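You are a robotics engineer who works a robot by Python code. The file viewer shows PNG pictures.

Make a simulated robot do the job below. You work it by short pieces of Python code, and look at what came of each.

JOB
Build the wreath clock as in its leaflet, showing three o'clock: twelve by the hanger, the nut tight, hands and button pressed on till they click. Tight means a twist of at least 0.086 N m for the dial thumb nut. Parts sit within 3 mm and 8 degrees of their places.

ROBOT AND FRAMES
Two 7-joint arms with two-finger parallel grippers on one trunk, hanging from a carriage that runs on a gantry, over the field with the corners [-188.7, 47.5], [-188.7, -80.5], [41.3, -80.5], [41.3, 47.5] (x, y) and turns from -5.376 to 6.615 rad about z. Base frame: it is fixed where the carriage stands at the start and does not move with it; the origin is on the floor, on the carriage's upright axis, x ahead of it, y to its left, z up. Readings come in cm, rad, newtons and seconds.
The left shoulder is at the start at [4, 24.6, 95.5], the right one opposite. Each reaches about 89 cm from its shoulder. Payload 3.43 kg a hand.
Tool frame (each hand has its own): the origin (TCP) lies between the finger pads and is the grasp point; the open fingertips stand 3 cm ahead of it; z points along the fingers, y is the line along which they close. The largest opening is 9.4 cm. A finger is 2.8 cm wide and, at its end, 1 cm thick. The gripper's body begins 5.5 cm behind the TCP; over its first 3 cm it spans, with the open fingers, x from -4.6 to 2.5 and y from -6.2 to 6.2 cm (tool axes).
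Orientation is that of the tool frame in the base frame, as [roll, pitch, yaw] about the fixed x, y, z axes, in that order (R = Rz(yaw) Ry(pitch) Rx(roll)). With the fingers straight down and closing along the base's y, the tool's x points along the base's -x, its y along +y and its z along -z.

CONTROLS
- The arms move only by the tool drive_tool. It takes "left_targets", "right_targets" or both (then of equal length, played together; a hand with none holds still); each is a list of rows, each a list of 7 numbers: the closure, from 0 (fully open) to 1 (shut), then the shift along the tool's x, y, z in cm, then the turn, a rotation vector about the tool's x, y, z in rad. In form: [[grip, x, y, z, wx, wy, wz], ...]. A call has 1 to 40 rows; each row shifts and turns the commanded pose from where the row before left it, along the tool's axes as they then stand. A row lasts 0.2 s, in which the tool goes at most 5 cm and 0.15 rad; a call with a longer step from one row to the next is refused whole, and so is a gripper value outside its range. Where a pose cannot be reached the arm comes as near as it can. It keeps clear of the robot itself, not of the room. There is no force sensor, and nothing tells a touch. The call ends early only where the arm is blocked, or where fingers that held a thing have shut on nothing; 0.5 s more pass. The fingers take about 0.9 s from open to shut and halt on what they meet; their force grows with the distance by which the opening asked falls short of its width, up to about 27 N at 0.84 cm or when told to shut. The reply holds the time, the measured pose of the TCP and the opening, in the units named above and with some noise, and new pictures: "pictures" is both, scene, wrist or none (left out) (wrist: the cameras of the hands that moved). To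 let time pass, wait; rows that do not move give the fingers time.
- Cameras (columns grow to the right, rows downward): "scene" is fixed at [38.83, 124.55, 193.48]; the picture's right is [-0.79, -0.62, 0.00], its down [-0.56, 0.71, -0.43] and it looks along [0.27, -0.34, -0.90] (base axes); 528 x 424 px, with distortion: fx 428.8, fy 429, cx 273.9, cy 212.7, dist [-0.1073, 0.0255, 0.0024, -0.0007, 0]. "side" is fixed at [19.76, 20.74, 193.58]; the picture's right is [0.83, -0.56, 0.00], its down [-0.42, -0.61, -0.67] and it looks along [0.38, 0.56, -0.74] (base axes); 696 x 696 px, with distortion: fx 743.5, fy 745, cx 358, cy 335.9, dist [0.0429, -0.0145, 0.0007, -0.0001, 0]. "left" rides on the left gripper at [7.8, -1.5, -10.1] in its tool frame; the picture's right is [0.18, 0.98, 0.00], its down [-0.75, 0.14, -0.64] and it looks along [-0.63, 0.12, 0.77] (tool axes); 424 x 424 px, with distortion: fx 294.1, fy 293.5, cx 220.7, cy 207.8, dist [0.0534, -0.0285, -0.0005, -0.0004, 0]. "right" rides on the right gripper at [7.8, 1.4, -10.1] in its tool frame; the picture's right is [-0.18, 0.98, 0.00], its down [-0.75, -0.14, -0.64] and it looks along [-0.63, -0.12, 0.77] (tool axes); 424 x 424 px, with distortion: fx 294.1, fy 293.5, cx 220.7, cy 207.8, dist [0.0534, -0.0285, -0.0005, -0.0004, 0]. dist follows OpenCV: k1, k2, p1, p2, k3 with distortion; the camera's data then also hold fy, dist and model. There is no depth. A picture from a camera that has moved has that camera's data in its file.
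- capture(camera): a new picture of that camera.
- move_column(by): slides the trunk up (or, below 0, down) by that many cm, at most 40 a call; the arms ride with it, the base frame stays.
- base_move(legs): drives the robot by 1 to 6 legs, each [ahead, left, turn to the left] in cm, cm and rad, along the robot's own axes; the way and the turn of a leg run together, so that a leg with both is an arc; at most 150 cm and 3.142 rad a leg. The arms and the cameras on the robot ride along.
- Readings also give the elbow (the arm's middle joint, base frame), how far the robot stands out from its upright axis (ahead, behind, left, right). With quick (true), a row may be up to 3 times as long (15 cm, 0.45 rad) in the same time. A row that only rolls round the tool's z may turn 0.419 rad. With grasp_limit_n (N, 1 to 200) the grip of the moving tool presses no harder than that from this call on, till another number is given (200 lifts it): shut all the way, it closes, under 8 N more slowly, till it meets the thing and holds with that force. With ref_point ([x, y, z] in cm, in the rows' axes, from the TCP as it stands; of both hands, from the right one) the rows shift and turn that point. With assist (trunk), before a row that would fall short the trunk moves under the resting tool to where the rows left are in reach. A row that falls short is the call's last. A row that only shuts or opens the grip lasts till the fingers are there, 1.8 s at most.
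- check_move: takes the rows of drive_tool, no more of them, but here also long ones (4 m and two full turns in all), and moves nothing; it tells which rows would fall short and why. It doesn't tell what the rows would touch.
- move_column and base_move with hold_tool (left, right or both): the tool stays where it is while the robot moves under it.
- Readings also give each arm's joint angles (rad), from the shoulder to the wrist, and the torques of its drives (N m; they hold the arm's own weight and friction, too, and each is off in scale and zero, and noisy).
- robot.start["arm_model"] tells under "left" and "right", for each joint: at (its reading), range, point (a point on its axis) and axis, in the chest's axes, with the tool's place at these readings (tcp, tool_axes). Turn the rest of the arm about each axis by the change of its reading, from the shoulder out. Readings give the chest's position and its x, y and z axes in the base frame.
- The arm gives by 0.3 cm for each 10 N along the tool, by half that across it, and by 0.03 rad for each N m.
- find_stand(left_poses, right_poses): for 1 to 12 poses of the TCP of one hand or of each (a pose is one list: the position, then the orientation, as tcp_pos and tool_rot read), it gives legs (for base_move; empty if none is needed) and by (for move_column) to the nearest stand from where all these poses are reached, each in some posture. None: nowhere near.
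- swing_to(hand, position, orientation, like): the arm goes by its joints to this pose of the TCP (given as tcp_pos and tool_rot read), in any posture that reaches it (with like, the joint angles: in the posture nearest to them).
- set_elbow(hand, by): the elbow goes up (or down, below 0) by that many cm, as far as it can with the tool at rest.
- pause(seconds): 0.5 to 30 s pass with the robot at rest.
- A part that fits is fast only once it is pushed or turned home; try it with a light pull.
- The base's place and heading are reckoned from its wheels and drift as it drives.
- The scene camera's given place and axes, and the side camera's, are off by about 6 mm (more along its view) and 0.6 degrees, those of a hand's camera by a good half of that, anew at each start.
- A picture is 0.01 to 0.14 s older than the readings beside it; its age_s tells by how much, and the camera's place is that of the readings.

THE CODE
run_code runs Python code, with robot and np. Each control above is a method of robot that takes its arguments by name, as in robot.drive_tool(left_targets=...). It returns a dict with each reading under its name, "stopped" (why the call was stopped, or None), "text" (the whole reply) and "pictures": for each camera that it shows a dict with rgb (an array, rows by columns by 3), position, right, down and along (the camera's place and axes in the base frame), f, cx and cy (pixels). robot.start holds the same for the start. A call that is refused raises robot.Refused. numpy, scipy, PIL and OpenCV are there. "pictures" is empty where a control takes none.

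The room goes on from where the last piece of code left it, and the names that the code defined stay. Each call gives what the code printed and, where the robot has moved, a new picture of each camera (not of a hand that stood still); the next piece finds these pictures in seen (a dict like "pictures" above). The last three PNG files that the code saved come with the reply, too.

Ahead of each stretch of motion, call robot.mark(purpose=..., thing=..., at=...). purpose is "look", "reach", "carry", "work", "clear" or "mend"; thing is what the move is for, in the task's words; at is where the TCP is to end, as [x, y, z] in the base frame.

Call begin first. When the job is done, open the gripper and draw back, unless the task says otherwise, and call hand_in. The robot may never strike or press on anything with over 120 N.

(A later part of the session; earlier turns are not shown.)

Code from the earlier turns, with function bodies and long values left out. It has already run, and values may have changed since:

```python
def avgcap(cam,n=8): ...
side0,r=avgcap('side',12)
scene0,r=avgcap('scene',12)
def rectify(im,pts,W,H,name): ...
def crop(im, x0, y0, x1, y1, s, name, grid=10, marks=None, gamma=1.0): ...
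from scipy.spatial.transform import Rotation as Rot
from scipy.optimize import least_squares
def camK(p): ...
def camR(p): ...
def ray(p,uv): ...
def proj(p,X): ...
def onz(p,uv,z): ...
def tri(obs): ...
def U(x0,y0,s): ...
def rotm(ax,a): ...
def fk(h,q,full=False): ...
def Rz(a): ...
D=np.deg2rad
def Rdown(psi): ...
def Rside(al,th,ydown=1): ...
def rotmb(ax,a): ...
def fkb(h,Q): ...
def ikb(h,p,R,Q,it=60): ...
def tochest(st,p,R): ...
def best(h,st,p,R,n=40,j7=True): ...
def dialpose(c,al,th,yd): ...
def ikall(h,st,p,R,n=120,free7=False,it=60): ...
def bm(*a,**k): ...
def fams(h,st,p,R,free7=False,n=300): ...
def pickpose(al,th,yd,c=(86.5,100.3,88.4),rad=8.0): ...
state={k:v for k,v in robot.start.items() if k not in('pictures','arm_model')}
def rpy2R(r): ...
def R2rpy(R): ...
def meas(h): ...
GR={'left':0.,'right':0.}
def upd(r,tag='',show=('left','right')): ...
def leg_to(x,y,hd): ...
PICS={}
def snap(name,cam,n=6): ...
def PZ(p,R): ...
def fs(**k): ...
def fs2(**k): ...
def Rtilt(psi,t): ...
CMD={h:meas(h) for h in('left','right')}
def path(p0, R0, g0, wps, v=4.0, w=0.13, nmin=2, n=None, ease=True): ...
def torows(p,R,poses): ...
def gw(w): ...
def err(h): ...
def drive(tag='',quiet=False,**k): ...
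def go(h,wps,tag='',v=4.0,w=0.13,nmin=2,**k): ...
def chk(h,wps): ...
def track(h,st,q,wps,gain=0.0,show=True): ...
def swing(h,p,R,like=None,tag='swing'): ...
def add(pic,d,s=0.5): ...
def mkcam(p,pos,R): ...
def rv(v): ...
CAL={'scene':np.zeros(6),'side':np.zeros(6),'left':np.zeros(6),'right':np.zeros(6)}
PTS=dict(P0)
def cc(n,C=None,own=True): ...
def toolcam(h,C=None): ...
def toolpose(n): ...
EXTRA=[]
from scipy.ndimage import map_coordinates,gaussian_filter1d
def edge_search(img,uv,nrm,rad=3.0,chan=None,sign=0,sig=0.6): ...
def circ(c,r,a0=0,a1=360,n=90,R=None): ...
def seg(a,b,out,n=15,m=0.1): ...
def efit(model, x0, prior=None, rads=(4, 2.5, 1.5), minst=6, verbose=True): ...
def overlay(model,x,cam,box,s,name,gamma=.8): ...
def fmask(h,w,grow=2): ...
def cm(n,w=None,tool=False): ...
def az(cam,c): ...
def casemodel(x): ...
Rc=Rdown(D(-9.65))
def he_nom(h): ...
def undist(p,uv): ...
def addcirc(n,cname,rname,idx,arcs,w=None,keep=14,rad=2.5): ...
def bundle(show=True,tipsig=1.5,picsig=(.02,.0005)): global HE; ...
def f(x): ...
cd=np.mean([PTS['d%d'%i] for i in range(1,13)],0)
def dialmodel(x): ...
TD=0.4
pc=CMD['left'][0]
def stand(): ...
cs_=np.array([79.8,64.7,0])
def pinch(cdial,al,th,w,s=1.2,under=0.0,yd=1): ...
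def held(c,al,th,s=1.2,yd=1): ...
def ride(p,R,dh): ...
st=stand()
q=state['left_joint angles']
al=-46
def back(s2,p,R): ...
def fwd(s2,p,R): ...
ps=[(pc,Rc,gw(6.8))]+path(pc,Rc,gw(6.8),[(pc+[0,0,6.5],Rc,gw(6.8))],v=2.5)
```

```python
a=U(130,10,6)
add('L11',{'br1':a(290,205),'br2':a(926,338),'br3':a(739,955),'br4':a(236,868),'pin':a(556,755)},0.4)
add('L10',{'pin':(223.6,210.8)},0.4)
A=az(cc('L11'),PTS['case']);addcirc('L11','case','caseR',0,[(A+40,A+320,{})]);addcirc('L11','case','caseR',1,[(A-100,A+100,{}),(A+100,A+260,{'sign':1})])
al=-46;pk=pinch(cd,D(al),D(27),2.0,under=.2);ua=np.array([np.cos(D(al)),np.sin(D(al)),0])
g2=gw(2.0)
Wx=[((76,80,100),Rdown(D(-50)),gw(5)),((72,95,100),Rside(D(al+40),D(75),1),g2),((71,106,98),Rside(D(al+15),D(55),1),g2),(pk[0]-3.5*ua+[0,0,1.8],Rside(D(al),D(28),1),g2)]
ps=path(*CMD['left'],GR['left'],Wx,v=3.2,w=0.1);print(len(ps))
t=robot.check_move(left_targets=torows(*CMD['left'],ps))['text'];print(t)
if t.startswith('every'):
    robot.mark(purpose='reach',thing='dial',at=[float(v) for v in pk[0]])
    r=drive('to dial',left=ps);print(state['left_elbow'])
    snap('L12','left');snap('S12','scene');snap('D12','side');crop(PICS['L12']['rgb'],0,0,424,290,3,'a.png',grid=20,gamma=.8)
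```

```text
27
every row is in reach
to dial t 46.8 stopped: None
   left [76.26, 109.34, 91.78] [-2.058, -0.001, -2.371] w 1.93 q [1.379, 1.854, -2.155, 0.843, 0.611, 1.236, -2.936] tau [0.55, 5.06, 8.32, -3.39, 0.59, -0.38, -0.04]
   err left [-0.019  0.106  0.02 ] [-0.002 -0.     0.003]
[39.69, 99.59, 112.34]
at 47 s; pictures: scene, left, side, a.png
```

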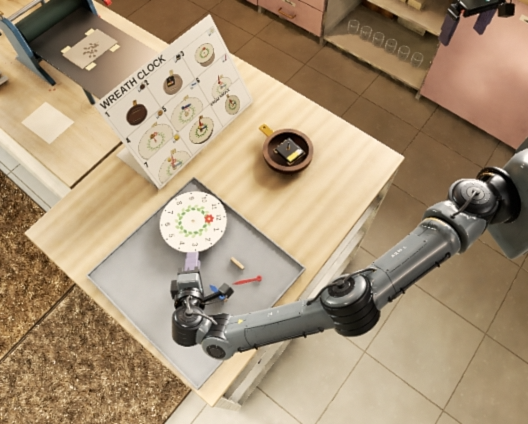

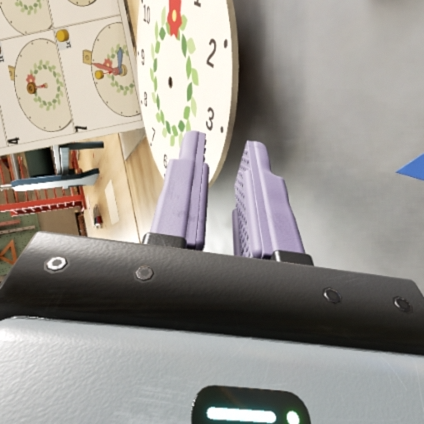

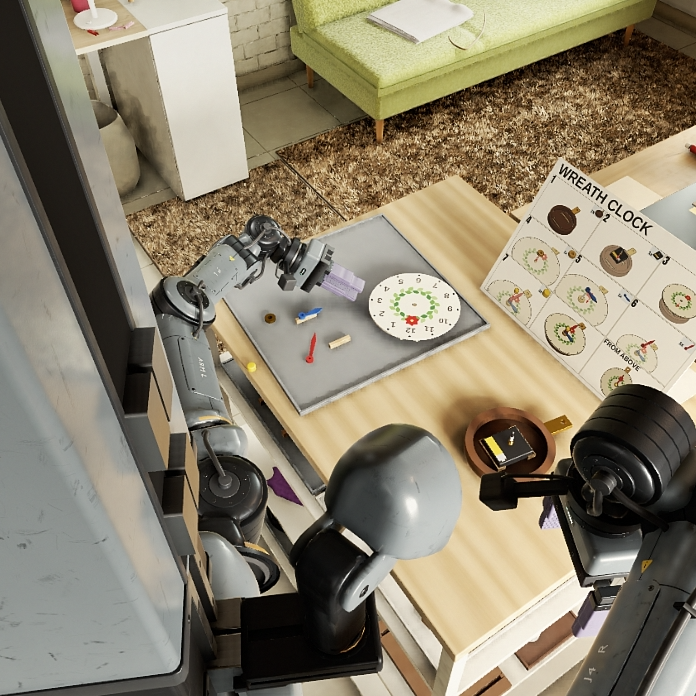

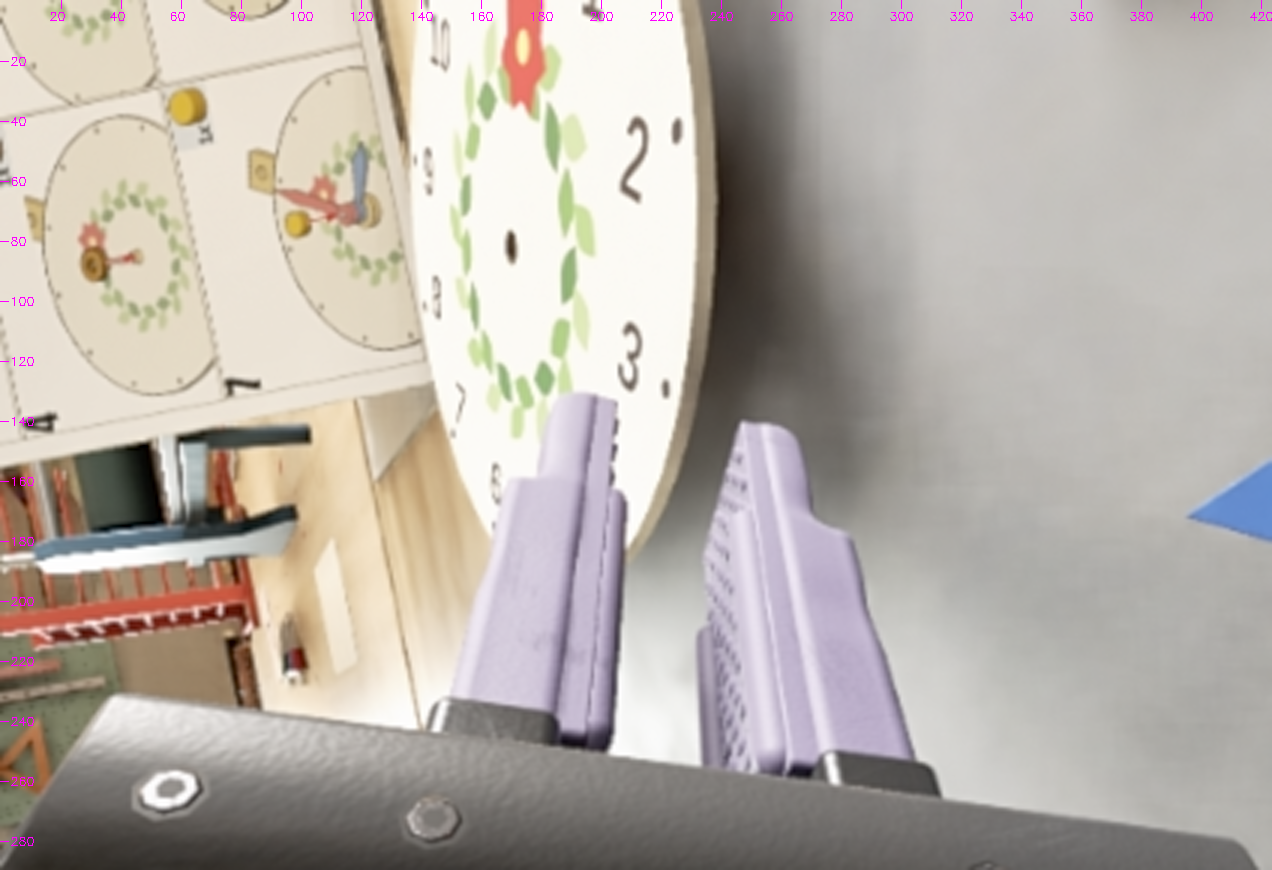

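```python
def blob(img,uv,r=4,dark=True,chan=None):
    g=np.asarray(img,float)@np.array(chan if chan is not None else [1/3]*3);u=np.array(uv,float)
    for _ in range(4):
        x0,y0=int(round(u[0])),int(round(u[1]));R_=int(np.ceil(r))+1
        Y,X=np.mgrid[max(0,y0-R_):min(g.shape[0],y0+R_+1),max(0,x0-R_):min(g.shape[1],x0+R_+1)];w=g[Y,X];m=np.hypot(X-u[0],Y-u[1])<=r
        w=(np.percentile(w[m],75)-w) if dark else (w-np.percentile(w[m],25));w=np.maximum(0,w-0.25*w[m].max())*m
        u=np.array([(w*X).sum(),(w*Y).sum()])/w.sum()
    return u
a=U(0,0,3);im=PICS['L12']['rgb']
o={'d2':blob(im,a(677,131),6),'d3':blob(im,a(666,389),5),'dialc':blob(im,a(511,247),7),'flower':a(523,47),'d9':a(415.5,159),'d8':a(424,306)}
print(o,{k:(proj(cc('L12'),PTS[k])[0]-v).round(1) for k,v in o.items()})
add('L12',o,0.3)
PTS['dial']=cd.copy();PTS['dialR']=np.array([9.03,0,0])
EXTRA.append(lambda P:(P['dial']-np.mean([P['d%d'%i] for i in range(1,13)],0))/0.01)
EXTRA.append(lambda P:(P['dial']-P['dialc'])/0.02)
for n in('L2','S0','D0'):
    A=az(cc(n),cd);addcirc(n,'dial','dialR',0,[(A+80,A+280,{'sign':-1})])
for n in('L3','L12'):
    A=az(cc(n),cd);addcirc(n,'dial','dialR',0,[(A-50,A+130,{'sign':-1,'chan':[0,0,1]})],rad=2)
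bundle(show=['dial','dialR','d2','d3','dialc','case','pin','nut','mv1b','mv2b','hourtip','mintip'])
crop(PICS['D12']['rgb'],470,410,550,480,12,'a.png',marks=proj(cc('D12'),[PTS['pin']]))
crop(PICS['S12']['rgb'],262,128,318,176,16,'b.png',marks=proj(cc('S12'),[PTS['pin']]))
crop(PICS['D12']['rgb'],235,205,385,330,7,'c.png',gamma=.7)
```

```text
{'d2': array([225.286,  43.23 ]), 'd3': array([221.43 , 129.214]), 'dialc': array([169.927,  81.81 ]), 'flower': (174.0, 15.333333333333334), 'd9': (138.16666666666666, 52.666666666666664), 'd8': (141.0, 101.66666666666667)} {'d2': array([ 0.7, -0.8]), 'd3': array([ 1.1, -1. ]), 'dialc': array([ 1. , -0.8]), 'flower': array([1.2, 0.3]), 'd9': array([ 0.2, -0.7]), 'd8': array([ 1. , -0.5])}
cost 254.7510454800908 1464
scene [-0.745  0.029  0.09   0.008  0.011  0.002] +- [0.4   0.451 0.183 0.004 0.003 0.002]
side [-0.086  0.478  0.162 -0.004 -0.004 -0.003] +- [0.307 0.318 0.185 0.002 0.002 0.002]
left [-0.039  0.104 -0.118  0.001  0.003 -0.004] +- [0.035 0.037 0.061 0.001 0.001 0.001]
right [-0.326  0.348  1.216 -0.003 -0.001 -0.001] +- [0.098 0.098 0.104 0.006 0.006 0.005]
e0 [ 0.141 -0.022 -0.   ] +- [0.284 0.382 0.011]
e1 [-0.172  0.177 -0.002] +- [0.15  0.182 0.002]
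{'L0': 0.0, 'L1': 0.2, 'L10': 2.8, 'L11': 3.3, 'L12': 0.6, 'L2': 1.2, 'L3': 0.8, 'L4': 0.8, 'L6': 0.3, 'L6b': 0.9, 'L9': 1.3}
left tips [[1.4, 0.3], [1.3, 1.4], [-0.7, -0.0], [-1.0, 1.2], [1.2, -0.3], [-1.3, -0.8]]
right tips [[-0.2, -0.7], [1.1, 1.3], [-0.5, -1.0], [-0.4, 1.3]]
nut [ 61.31  113.782  87.118] [0.06 0.04 0.13] {'D0': [-0.1, 0.1], 'L1': [0.3, -0.1], 'L3': [0.0, 0.0], 'S0': [-0.1, -0.1]}
hourtip [ 70.982 109.717  87.642] [0.12 0.07 0.17] {'D0': [-0.2, -0.1], 'L1': [-0.2, 0.2], 'L3': [-0.0, -0.2], 'S0': [-0.1, -0.1]}
mintip [ 66.885 105.952  86.609] [0.1  0.07 0.17] {'D0': [0.4, -0.2], 'L1': [0.4, 0.1], 'L3': [-0.1, -0.5], 'S0': [-0.6, -0.3]}
dialc [85.802 99.361 88.895] [0.05 0.04 0.07] {'D0': [0.0, 0.0], 'L1': [0.1, -0.2], 'L12': [-0.0, -0.0], 'L2': [0.5, 0.1], 'S0': [0.1, 0.0]}
d3 [ 79.651 105.168  88.897] [0.05 0.03 0.07] {'D0': [-0.0, -0.1], 'L12': [0.0, -0.1], 'L2': [0.0, 0.0], 'L3': [0.2, 0.0], 'S0': [-0.0, -0.0]}
d2 [ 77.557 101.314  88.894] [0.04 0.03 0.07] {'D0': [-0.2, 0.2], 'L12': [-0.1, -0.0], 'L2': [0.0, 0.1], 'S0': [-0.1, -0.0]}
mv2b [ 67.287 120.255  86.554] [0.07 0.05 0.16] {'L3': [-0.2, -0.6], 'L4': [-0.1, 0.7]}
mv1b [ 68.421 125.63   86.511] [0.07 0.06 0.16] {'L3': [-0.0, -0.3], 'L4': [-0.2, 0.4]}
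pin [79.877 64.694 91.767] [0.08 0.04 0.12] {'L10': [-0.1, 0.0], 'L11': [0.1, -0.0]}
case [79.856 64.725 88.456] [0.04 0.03 0.07] {}
dial [85.801 99.367 88.899] [0.04 0.03 0.07] {}
dialR [9.03 0.   0.  ] [ 0.01 50.   50.  ] {}
at 47 s; pictures: a.png, b.png, c.png
```

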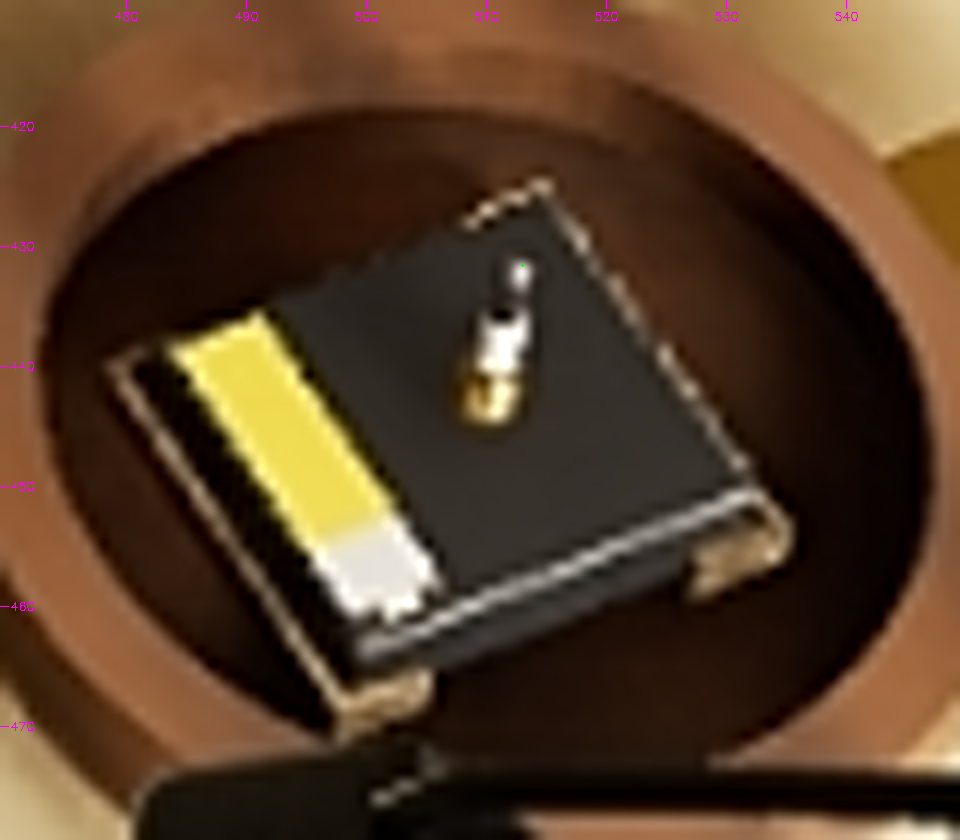

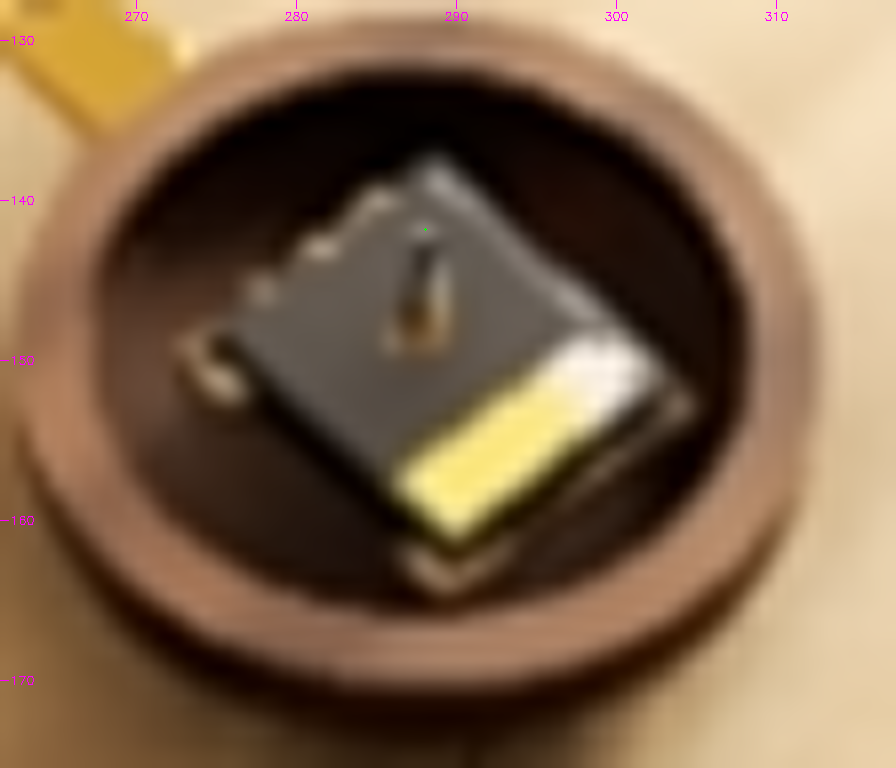

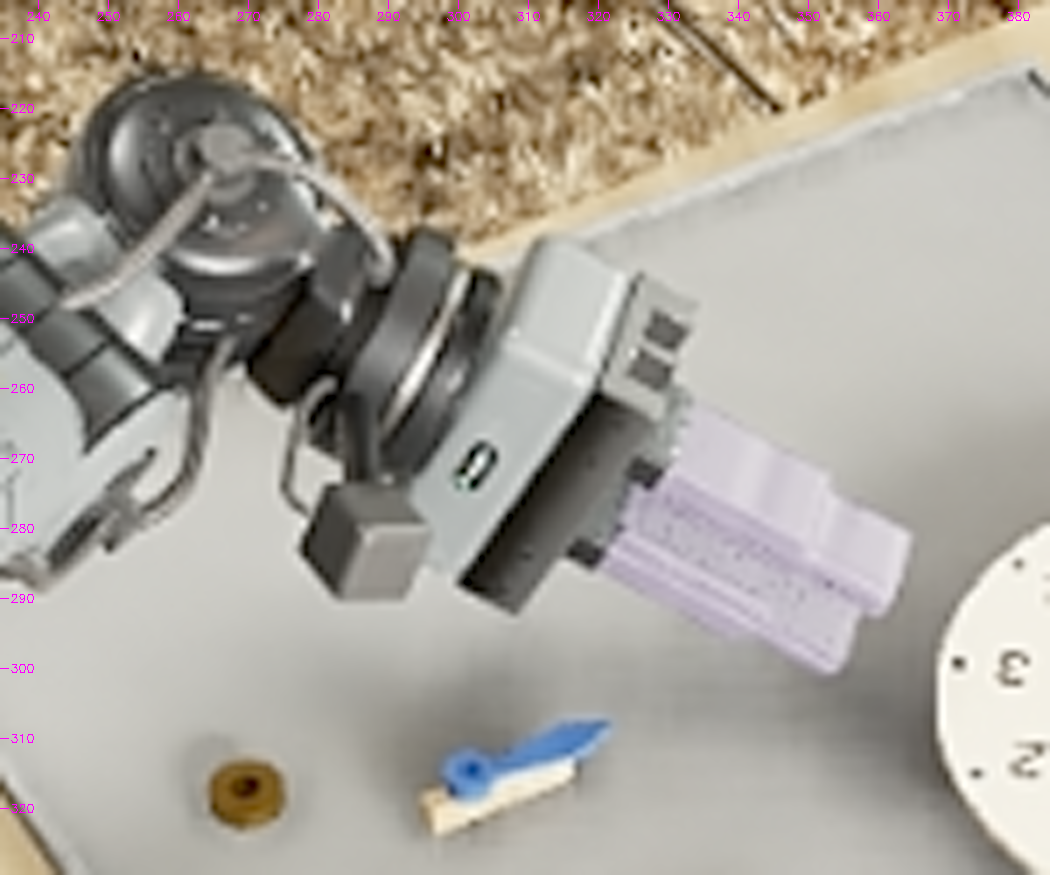

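```python
print({k:CAL['pic'+k].round(4) for k in('L9','L10','L11','L12')})
cd=PTS['dial'].copy();pk=pinch(cd,D(al),D(28),1.7,s=1.2,under=.2)
def lowest(p,R,hs=6.2): return min((p+R@[x,y,z])[2] for x in(-4.6,2.5) for y in(-hs,hs) for z in(-5.5,-8.5))
print(lowest(*pk),(pk[0]+pk[1]@[0,1.85,3])[2],toolpose('L12')[0]-CMD['left'][0])
g2=gw(1.65)
r=go('left',[(pk[0]-1.5*ua+[0,0,.25],pk[1],g2),(pk[0],pk[1],g2)],'under rim',v=0.8)
snap('L13','left');print(toolpose('L13')[0]-CMD['left'][0])
c=cc('L13');M=[(*u,(0,255,0)) for u in proj(c,circ(cd,9,0,360,120)[0])]
crop(PICS['L13']['rgb'],100,0,340,250,5,'a.png',marks=M,gamma=.8)
```

```text
{'L9': array([-0.053,  0.049, -0.023, -0.001,  0.001, -0.001]), 'L10': array([-0.01 , -0.042,  0.114, -0.   ,  0.   ,  0.001]), 'L11': array([ 0.058,  0.009, -0.133,  0.   , -0.002,  0.   ]), 'L12': array([-0.007, -0.006, -0.016, -0.001,  0.001,  0.   ])}
87.02586090611099 86.87617465136726 [-0.174  0.029  0.026]
under rim t 48.5 stopped: None
   left [78.54, 106.79, 89.91] [-2.058, -0.002, -2.371] w 1.62 q [1.368, 1.805, -2.18, 0.874, 0.609, 1.152, -2.943] tau [2.23, 5.33, 7.72, -3.68, 0.64, -0.6, -0.19]
   err left [-0.117  0.025 -0.008] [-0.002  0.     0.003]
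[ 0.028  0.03  -0.139]
at 48 s; pictures: scene, left, side, a.png
```

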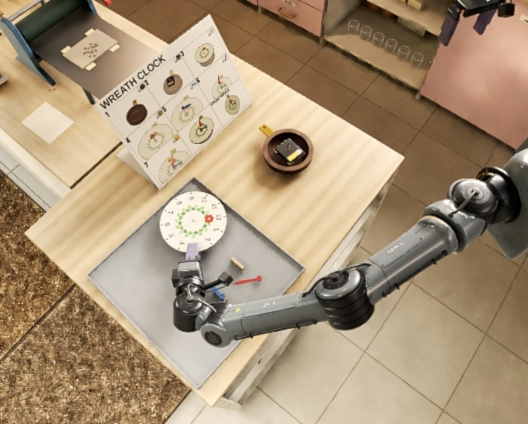

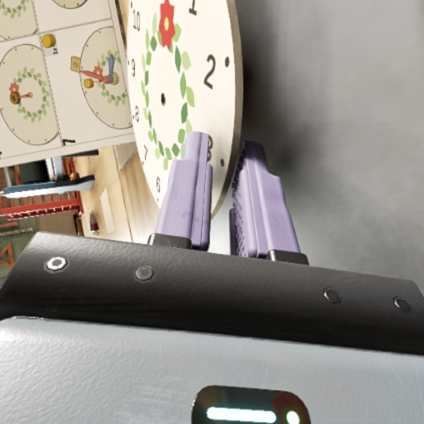

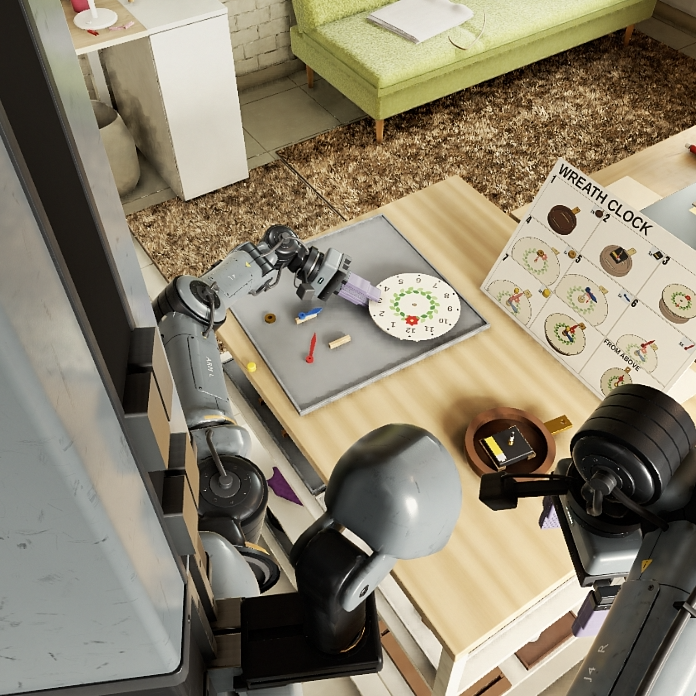

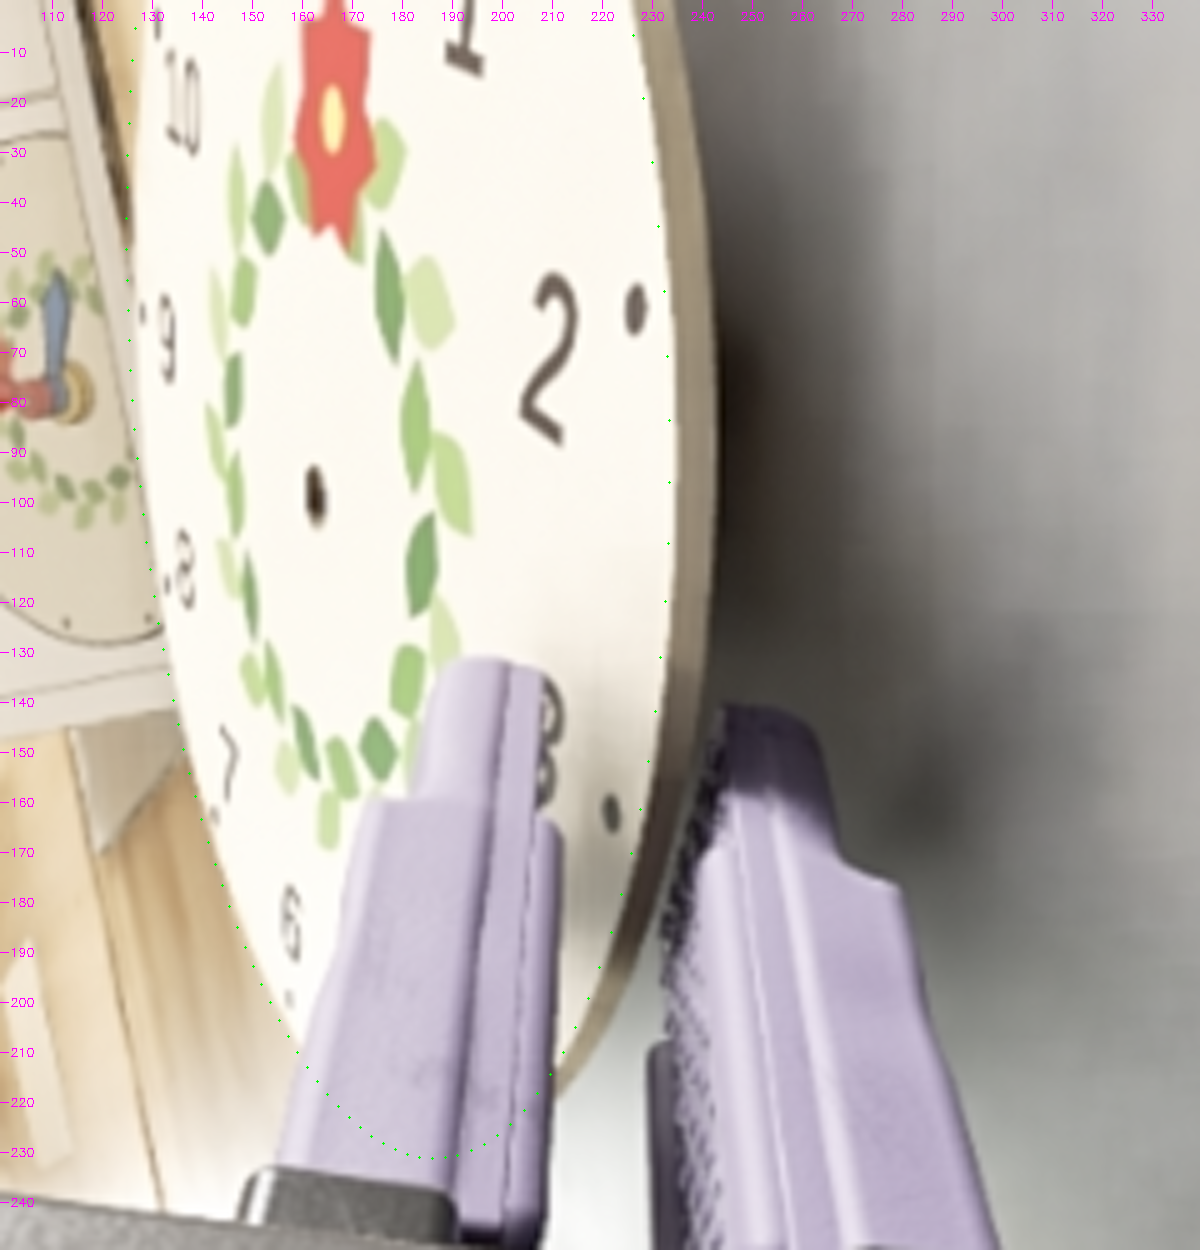

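```python
def snap(name,cam,n=6):
    p,_=avgcap(cam,n);p['cam']=cam;p['state']=dict(state);p['cmd']=CMD.get(cam);PICS[name]=p;return p
r=drive('pinch',left=[(pk[0],pk[1],1.0)])
if 0.6<state['left_width']<1.4:
    robot.mark(purpose='carry',thing='dial',at=[77.6,54.4,90])
    w1=pinch(cd+[0,0,1.6]+.08*ua,D(al),D(21),0.7);w2=held(cd+[0,0,1.3]+.1*ua,D(al),D(13));w3=held(cd+[0,0,3.2],D(al),D(10))
    print([round(lowest(*w),2) for w in(w1,w2,w3)])
    r=go('left',[(*w1,1),(*w2,1),(*w3,1)],'lift dial',v=1.0,w=0.05)
snap('L14','left');snap('S14','scene');snap('D14','side')
crop(PICS['L14']['rgb'],140,0,320,250,5,'a.png',gamma=.8)
```

```text
pinch t 49.2 stopped: None
   left [78.56, 106.89, 90.16] [-2.046, 0.002, -2.37] w 0.98 q [1.389, 1.81, -2.189, 0.878, 0.607, 1.154, -2.948] tau [0.84, 4.92, 6.17, -2.8, 0.3, -0.16, -0.17]
   err left [-0.097  0.125  0.242] [-0.008 -0.011  0.004]
[np.float64(87.25), np.float64(87.82), np.float64(88.82)]
lift dial t 51.1 stopped: None
   left [78.18, 107.2, 93.92] [-1.748, 0.001, -2.376] w 0.35 q [1.941, 1.915, -2.374, 0.834, 0.497, 1.318, -3.019] tau [1.62, -8.59, 9.67, -1.14, 0.76, -0.33, -0.14]
   err left [-0.233  0.182 -0.054] [ 0.003  0.001 -0.002]
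at 51 s; pictures: scene, left, side, a.png
```

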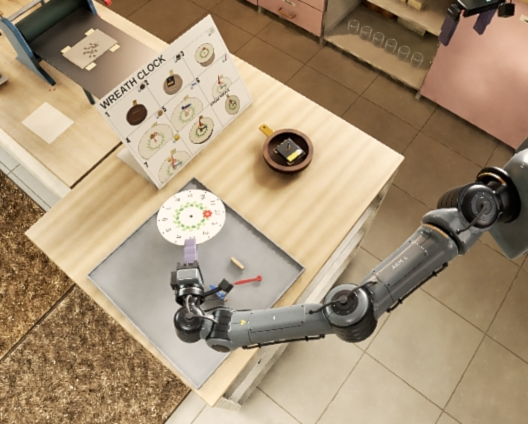

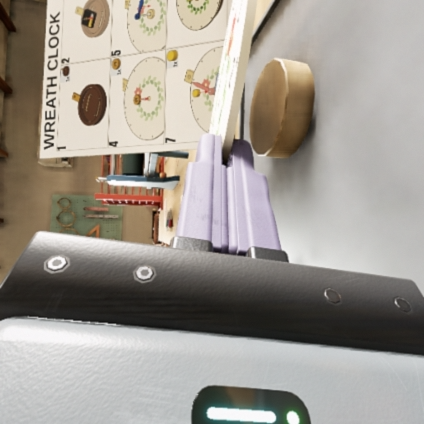

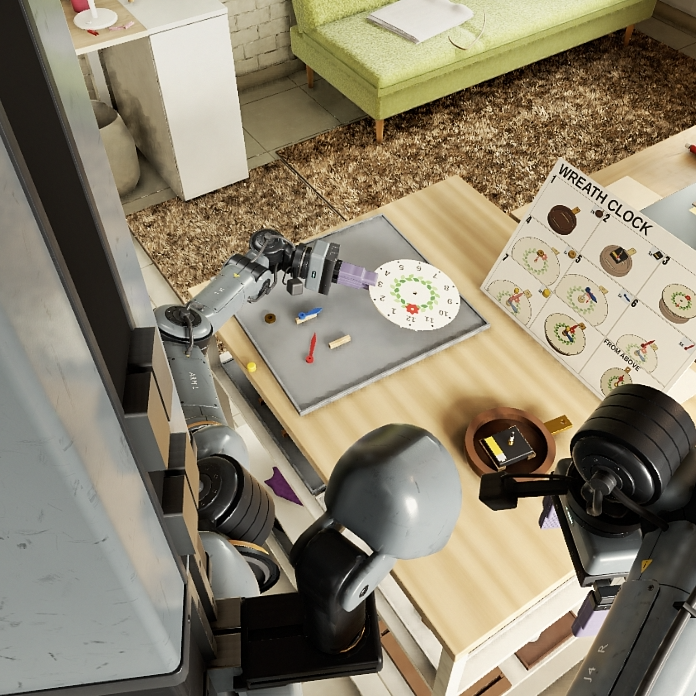

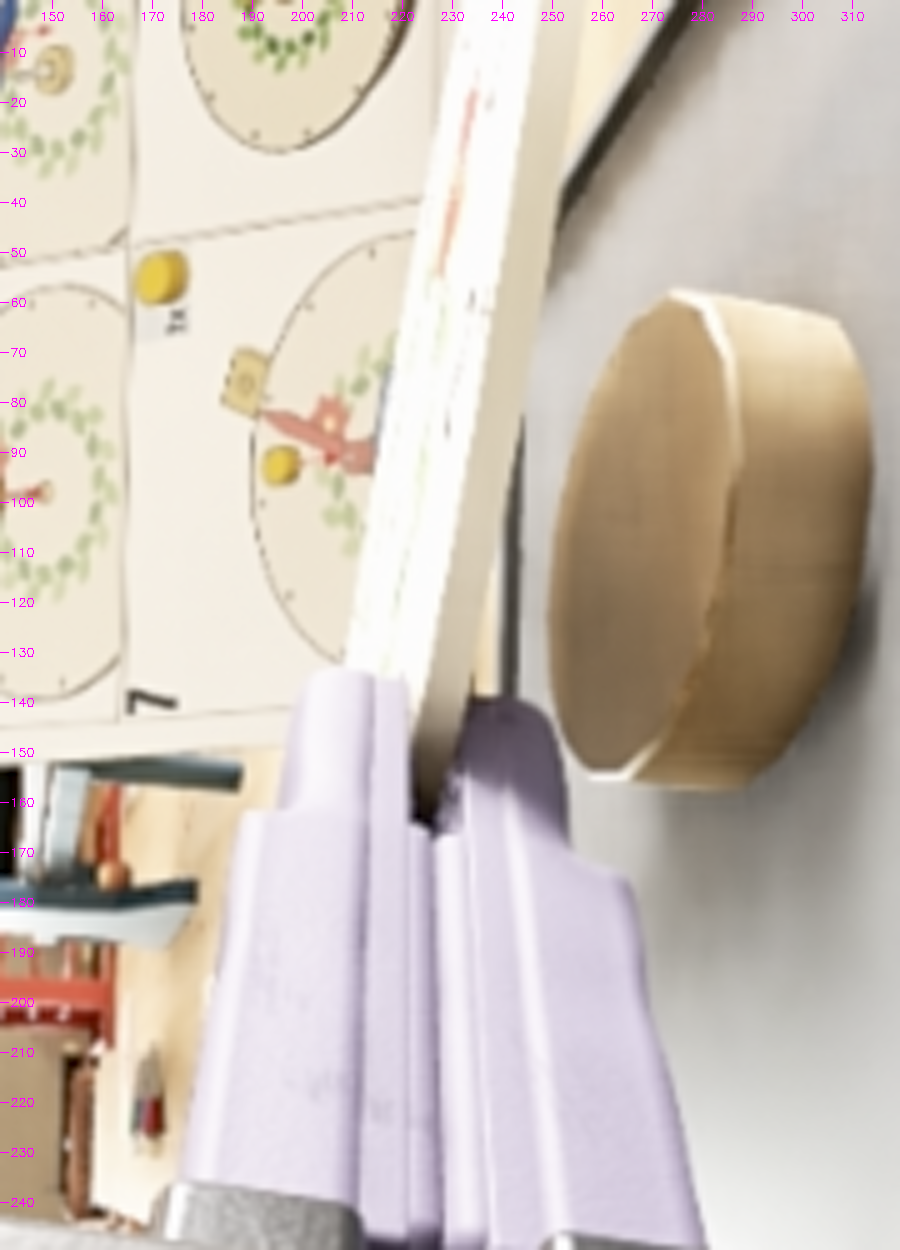

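```python
from scipy.ndimage import gaussian_filter,grey_closing,maximum_filter
A12=np.angle(np.mean([np.exp(1j*(np.arctan2(*(PTS['d%d'%i]-cd)[[1,0]])+D(30*i))) for i in range(1,13)]))
def ink(img,k=15):
    l=(np.asarray(img,float)/255)**2.2;wht=np.stack([gaussian_filter(grey_closing(l[...,c],size=(k,k)),2) for c in range(3)],-1)
    return np.clip(1-l/np.maximum(wht,1e-3),0,1)
gs=np.arange(-8.0,8.01,0.1);GX,GY=np.meshgrid(gs,gs);GP=np.c_[GX.ravel(),GY.ravel(),0*GX.ravel()];GM=(np.hypot(GX,GY)<7.7)&(np.hypot(GX,GY)>2.6)
def dialtex(c,I,cen,R,sig=1.6):
    uv=proj(c,cen+GP@R.T);return np.stack([gaussian_filter(map_coordinates(I[...,k],[uv[:,1],uv[:,0]],order=1,mode='nearest').reshape(GX.shape),sig) for k in(1,2)],-1)
def dialfit(names,cen,R,masks=None,verbose=True,flat=False):
    cams=[cc(n) for n in names];Is=[ink(c['rgb'],15 if c['cam']=='scene' else 19) for c in cams]
    x=np.zeros(6)
    for sig in(4,2):
        T0={'scene':dialtex(cc('S0'),ink(scene0['rgb']),PTS['dial'],Rz(A12),sig),'side':dialtex(cc('D0'),ink(side0['rgb'],19),PTS['dial'],Rz(A12),sig)}
        def f(x):
            r=[]
            for c,I in zip(cams,Is):
                t=dialtex(c,I,cen+x[:3],rv(x[3:])@R,sig)[GM];t0=T0[c['cam']][GM];t=t-t.mean(0);t0=t0-t0.mean(0);r.append((t/t.std(0)-t0/t0.std(0)).ravel())
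            if flat: r.append(x[3:5]*1e5)
            return np.concatenate(r)
        s=least_squares(f,x,x_scale=[1,1,1,.1,.1,.1],diff_step=None,jac=lambda x:np.array([(f(x+e)-f(x-e))/(2*e.sum()) for e in np.diag([.02]*3+[.003]*3)]).T,loss='soft_l1',f_scale=.4,max_nfev=12);x=s.x
    if verbose: print('dialfit rms',s.fun.std().round(3))
    return cen+x[:3],rv(x[3:])@R
def dial_nom(p,R):   # dial top centre and frame (x to twelve, z up) for a tool pose
    return p+R@INH[0],R@INH[1]
R0=Rside(D(al),0,1);INH=(np.array([0,-0.2,10.8]),R0.T@Rz(A12))
cen,Rd=dialfit(['S14','D14'],*dial_nom(*CMD['left']))
for nm,(p,R) in dict(cmd=CMD['left'],cam=toolpose('L14'),read=meas('left')).items(): print(nm,R.T@(cen-p),Rot.from_matrix(R.T@Rd@INH[1].T).as_rotvec())
st=stand()
up=held(cd+[-1,0,6.8],D(al+8),D(8))
for bx,by,hd in((8,-9,st[2]),(5,-9,st[2]),(8,-6,st[2]),(8,-9,-.35)):
    s2=(bx,by,hd,st[3])
    W2=[held((77,52,95.6),D(15),D(8)),held((78.5,59,95.3),D(50),D(8)),held(cs_+[0,0,94],D(al+123.7),D(9)),held(cs_+[0,0,89.7],D(al+123.7),D(9)),pinch(cs_+[0,0,88.8],D(al+123.7),D(24),1),pinch(cs_+[-1,-3,88.8],D(al+123.7),D(24),1)]
    Wall=[up]+[back(s2,*w) for w in W2];qq,e=track('left',st,np.clip(state['left_joint angles'],-3,3),Wall,0.15,show=False)
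    print(bx,by,hd,qq.round(2),round(e,3),end=' ');chk('left',Wall)
```

```text
dialfit rms 0.216
cmd [-0.018  0.033 10.707] [-0.009 -0.003  0.001]
cam [-0.064  0.012 10.604] [-0.006 -0.003  0.   ]
read [-0.083 -0.1   10.985] [-0.006 -0.005 -0.001]
8 -9 -0.47406809141911793 [ 1.36  1.41 -1.59  1.15 -1.36 -1.09 -1.56] 0.0 every row is in reach
5 -9 -0.47406809141911793 [ 1.11  1.35 -1.24  1.02 -1.22 -1.16 -1.79] 0.0 every row is in reach
8 -6 -0.47406809141911793 [ 0.4   1.26 -0.23  1.19 -1.46 -1.48 -1.75] 0.067 left hand would fall short: row 4, 5, 6, 7 (row 4: joint 3 at its end (1 is at the shoulder); short by 1.4 cm and 0.105 rad; another posture of the arm reaches the last pose; with assist the robot looks for a place from which the rows are in reach)
8 -9 -0.35 [ 0.84  1.22 -0.77  1.11 -1.18 -1.39 -1.97] 0.0 every row is in reach
at 51 s; pictures: scene, side
```

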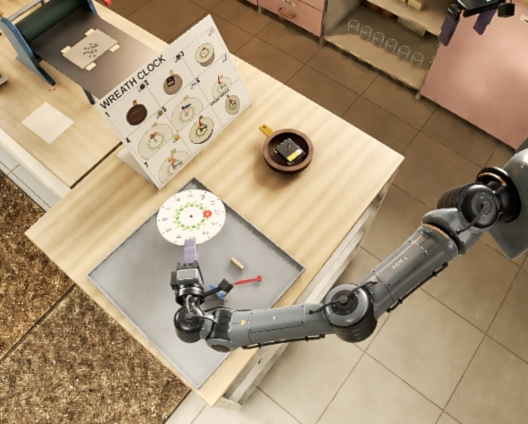

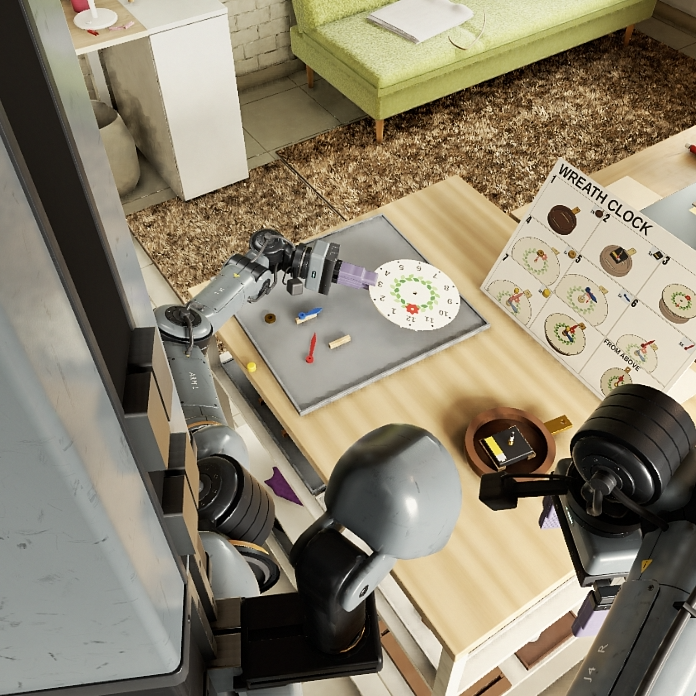

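```python
robot.mark(purpose='carry',thing='dial',at=[77.6,54.4,90])
r=go('left',[(*up,1)],'raise',v=2,w=0.06)
if not r['stopped']:
    before=dict(CMD);st_b=stand();odo_b=list(state['robot x, y, heading'])
    r=upd(robot.base_move(legs=[leg_to(6.5,-9.5,state['robot x, y, heading'][2])]),'base');print(state['robot x, y, heading'],stand())
    for h in CMD: CMD[h]=meas(h)
snap('L15','left');snap('S15','scene');snap('D15','side')
```

```text
raise t 52.3 stopped: None
   left [76.3, 105.95, 97.32] [-1.707, -0.003, -2.236] w 0.35 q [1.484, 2.016, -2.136, 1.129, 0.785, 0.991, -2.81] tau [-0.6, 2.65, 10.64, -2.08, 0.99, -0.64, -0.13]
   err left [-0.074 -0.001  0.118] [-0.004 -0.001 -0.002]
base t 55.7 stopped: None
   left [66.9, 49.49, 97.23] [-1.709, -0.001, -2.236] w 0.35 q [1.489, 2.014, -2.14, 1.124, 0.785, 0.997, -2.808] tau [-0.48, 1.75, 10.82, -2.09, 1.05, -0.78, -0.07]
   right [44.1, -21.52, 128.36] [3.141, 0.002, 2.668] w 9.41 q [2.564, -0.093, -2.208, 1.079, 1.44, 1.977, -0.845] tau [14.37, 6.73, 4.06, -7.1, -0.06, -0.11, -0.05]
[5.96, -9.85, -0.472] (6.73, -9.76, -0.47406809141911793, 112.88)
at 56 s; pictures: scene, right, left, side
```

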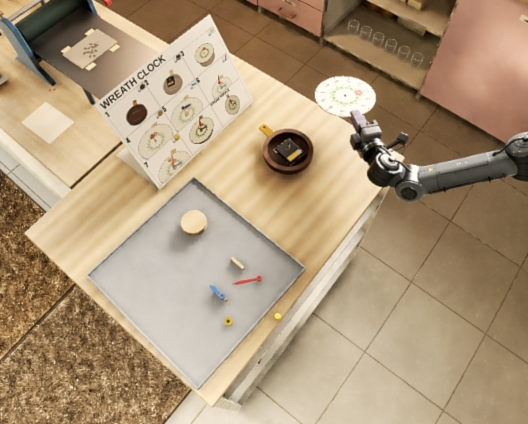

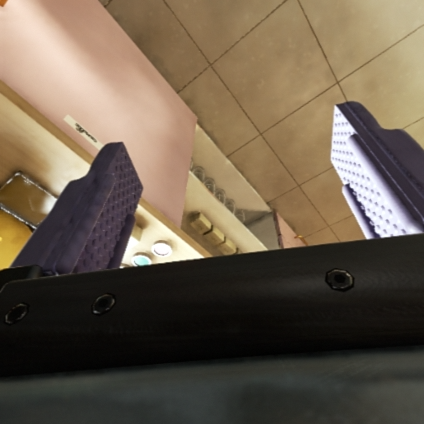

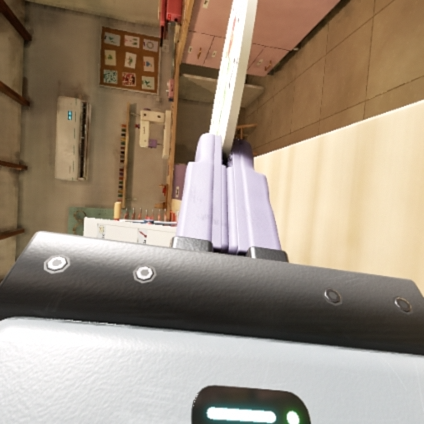

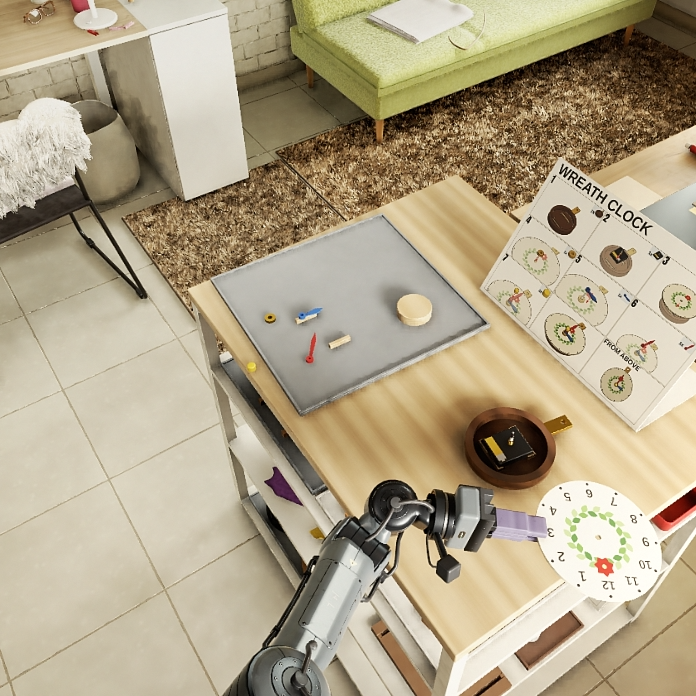

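```python
INH=(np.array([-0.05,-0.08,10.72]),rv([-.007,-.003,0])@R0.T@Rz(A12))
cen,Rd=dialfit(['S15','D15'],*dial_nom(*CMD['left']))
for nm,(p,R) in dict(cam=toolpose('L15'),read=meas('left')).items(): print(nm,cen-dial_nom(p,R)[0],Rot.from_matrix(Rd@dial_nom(p,R)[1].T).as_rotvec())
CMD['left']=((toolpose('L15')[0]+meas('left')[0])/2,before['left'][1]);CMD['left'][0][2]=before['left'][0][2]
AH=np.arctan2(*(PTS['hanghole']-PTS['case'])[[1,0]]);d=PTS['br1']+PTS['br2']-PTS['br3']-PTS['br4'];print(np.degrees(AH),np.degrees(np.arctan2(d[1],d[0])))
AH=D(-9.5);ALP=D(al)+AH-A12;SH=np.array([79.83,64.70,0]);print(np.degrees(ALP))
def hold(c,a_,th):
    R=Rside(a_,th,1);return np.array(c)-R@INH[0],R
Wx=[(*hold((77,52,95.6),D(15),D(8)),1),(*hold((78.5,59,95.2),D(50),D(8)),1),(*hold(SH+[0,0,93.8],ALP,D(6)),1)]
ps=path(*CMD['left'],1,Wx,v=3,w=0.09);t=robot.check_move(left_targets=torows(*CMD['left'],ps))['text'];print(len(ps),t,min(lowest(p,R) for p,R,g in ps))
def pinclear(p,R):
    c,Rd=dial_nom(p,R);v=Rd.T@(PTS['pin']-c);return -v[2]-TD if np.hypot(*v[:2])<9.5 else 9
print(np.round([pinclear(p,R) for p,R,g in ps],1))
if t.startswith('every'):
    r=drive('dial over',left=ps)
    snap('L16','left');snap('S16','scene');snap('D16','side')
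    cen,Rd=dialfit(['S16','D16'],*dial_nom(*CMD['left']));print(cen,np.degrees(np.arctan2(Rd[1,0],Rd[0,0])),Rd[:,2])
    crop(PICS['L16']['rgb'],160,0,400,250,5,'a.png',gamma=.8)
```

```text
dialfit rms 0.358
cam [-0.197 -0.07  -0.013] [ 0.008  0.006 -0.001]
read [ 0.018 -0.003 -0.01 ] [0.008 0.01  0.001]
-9.589768914647237 -9.406695670577813
77.754915436474
23 every row is in reach 89.24985417128859
[9.  9.  9.  9.  9.  9.  9.  9.  9.  9.  9.  9.  9.  9.  2.2 2.2 2.2 2.3 2.2 2.1 1.9 1.7 1.6]
dial over t 60.8 stopped: None
   left [77.58, 54.32, 94.9] [-1.682, -0.005, -0.215] w 0.35 q [1.562, 1.388, -1.888, 1.059, -1.107, -1.299, -1.744] tau [12.17, 0.88, 8.94, -1.11, -0.18, -2.02, -0.04]
   err left [-0.036  0.058  0.059] [-0.007 -0.004 -0.001]
dialfit rms 0.426
[79.856 64.706 93.699] -9.602115816392125 [0.021 0.116 0.993]
at 61 s; pictures: scene, left, side, a.png
```

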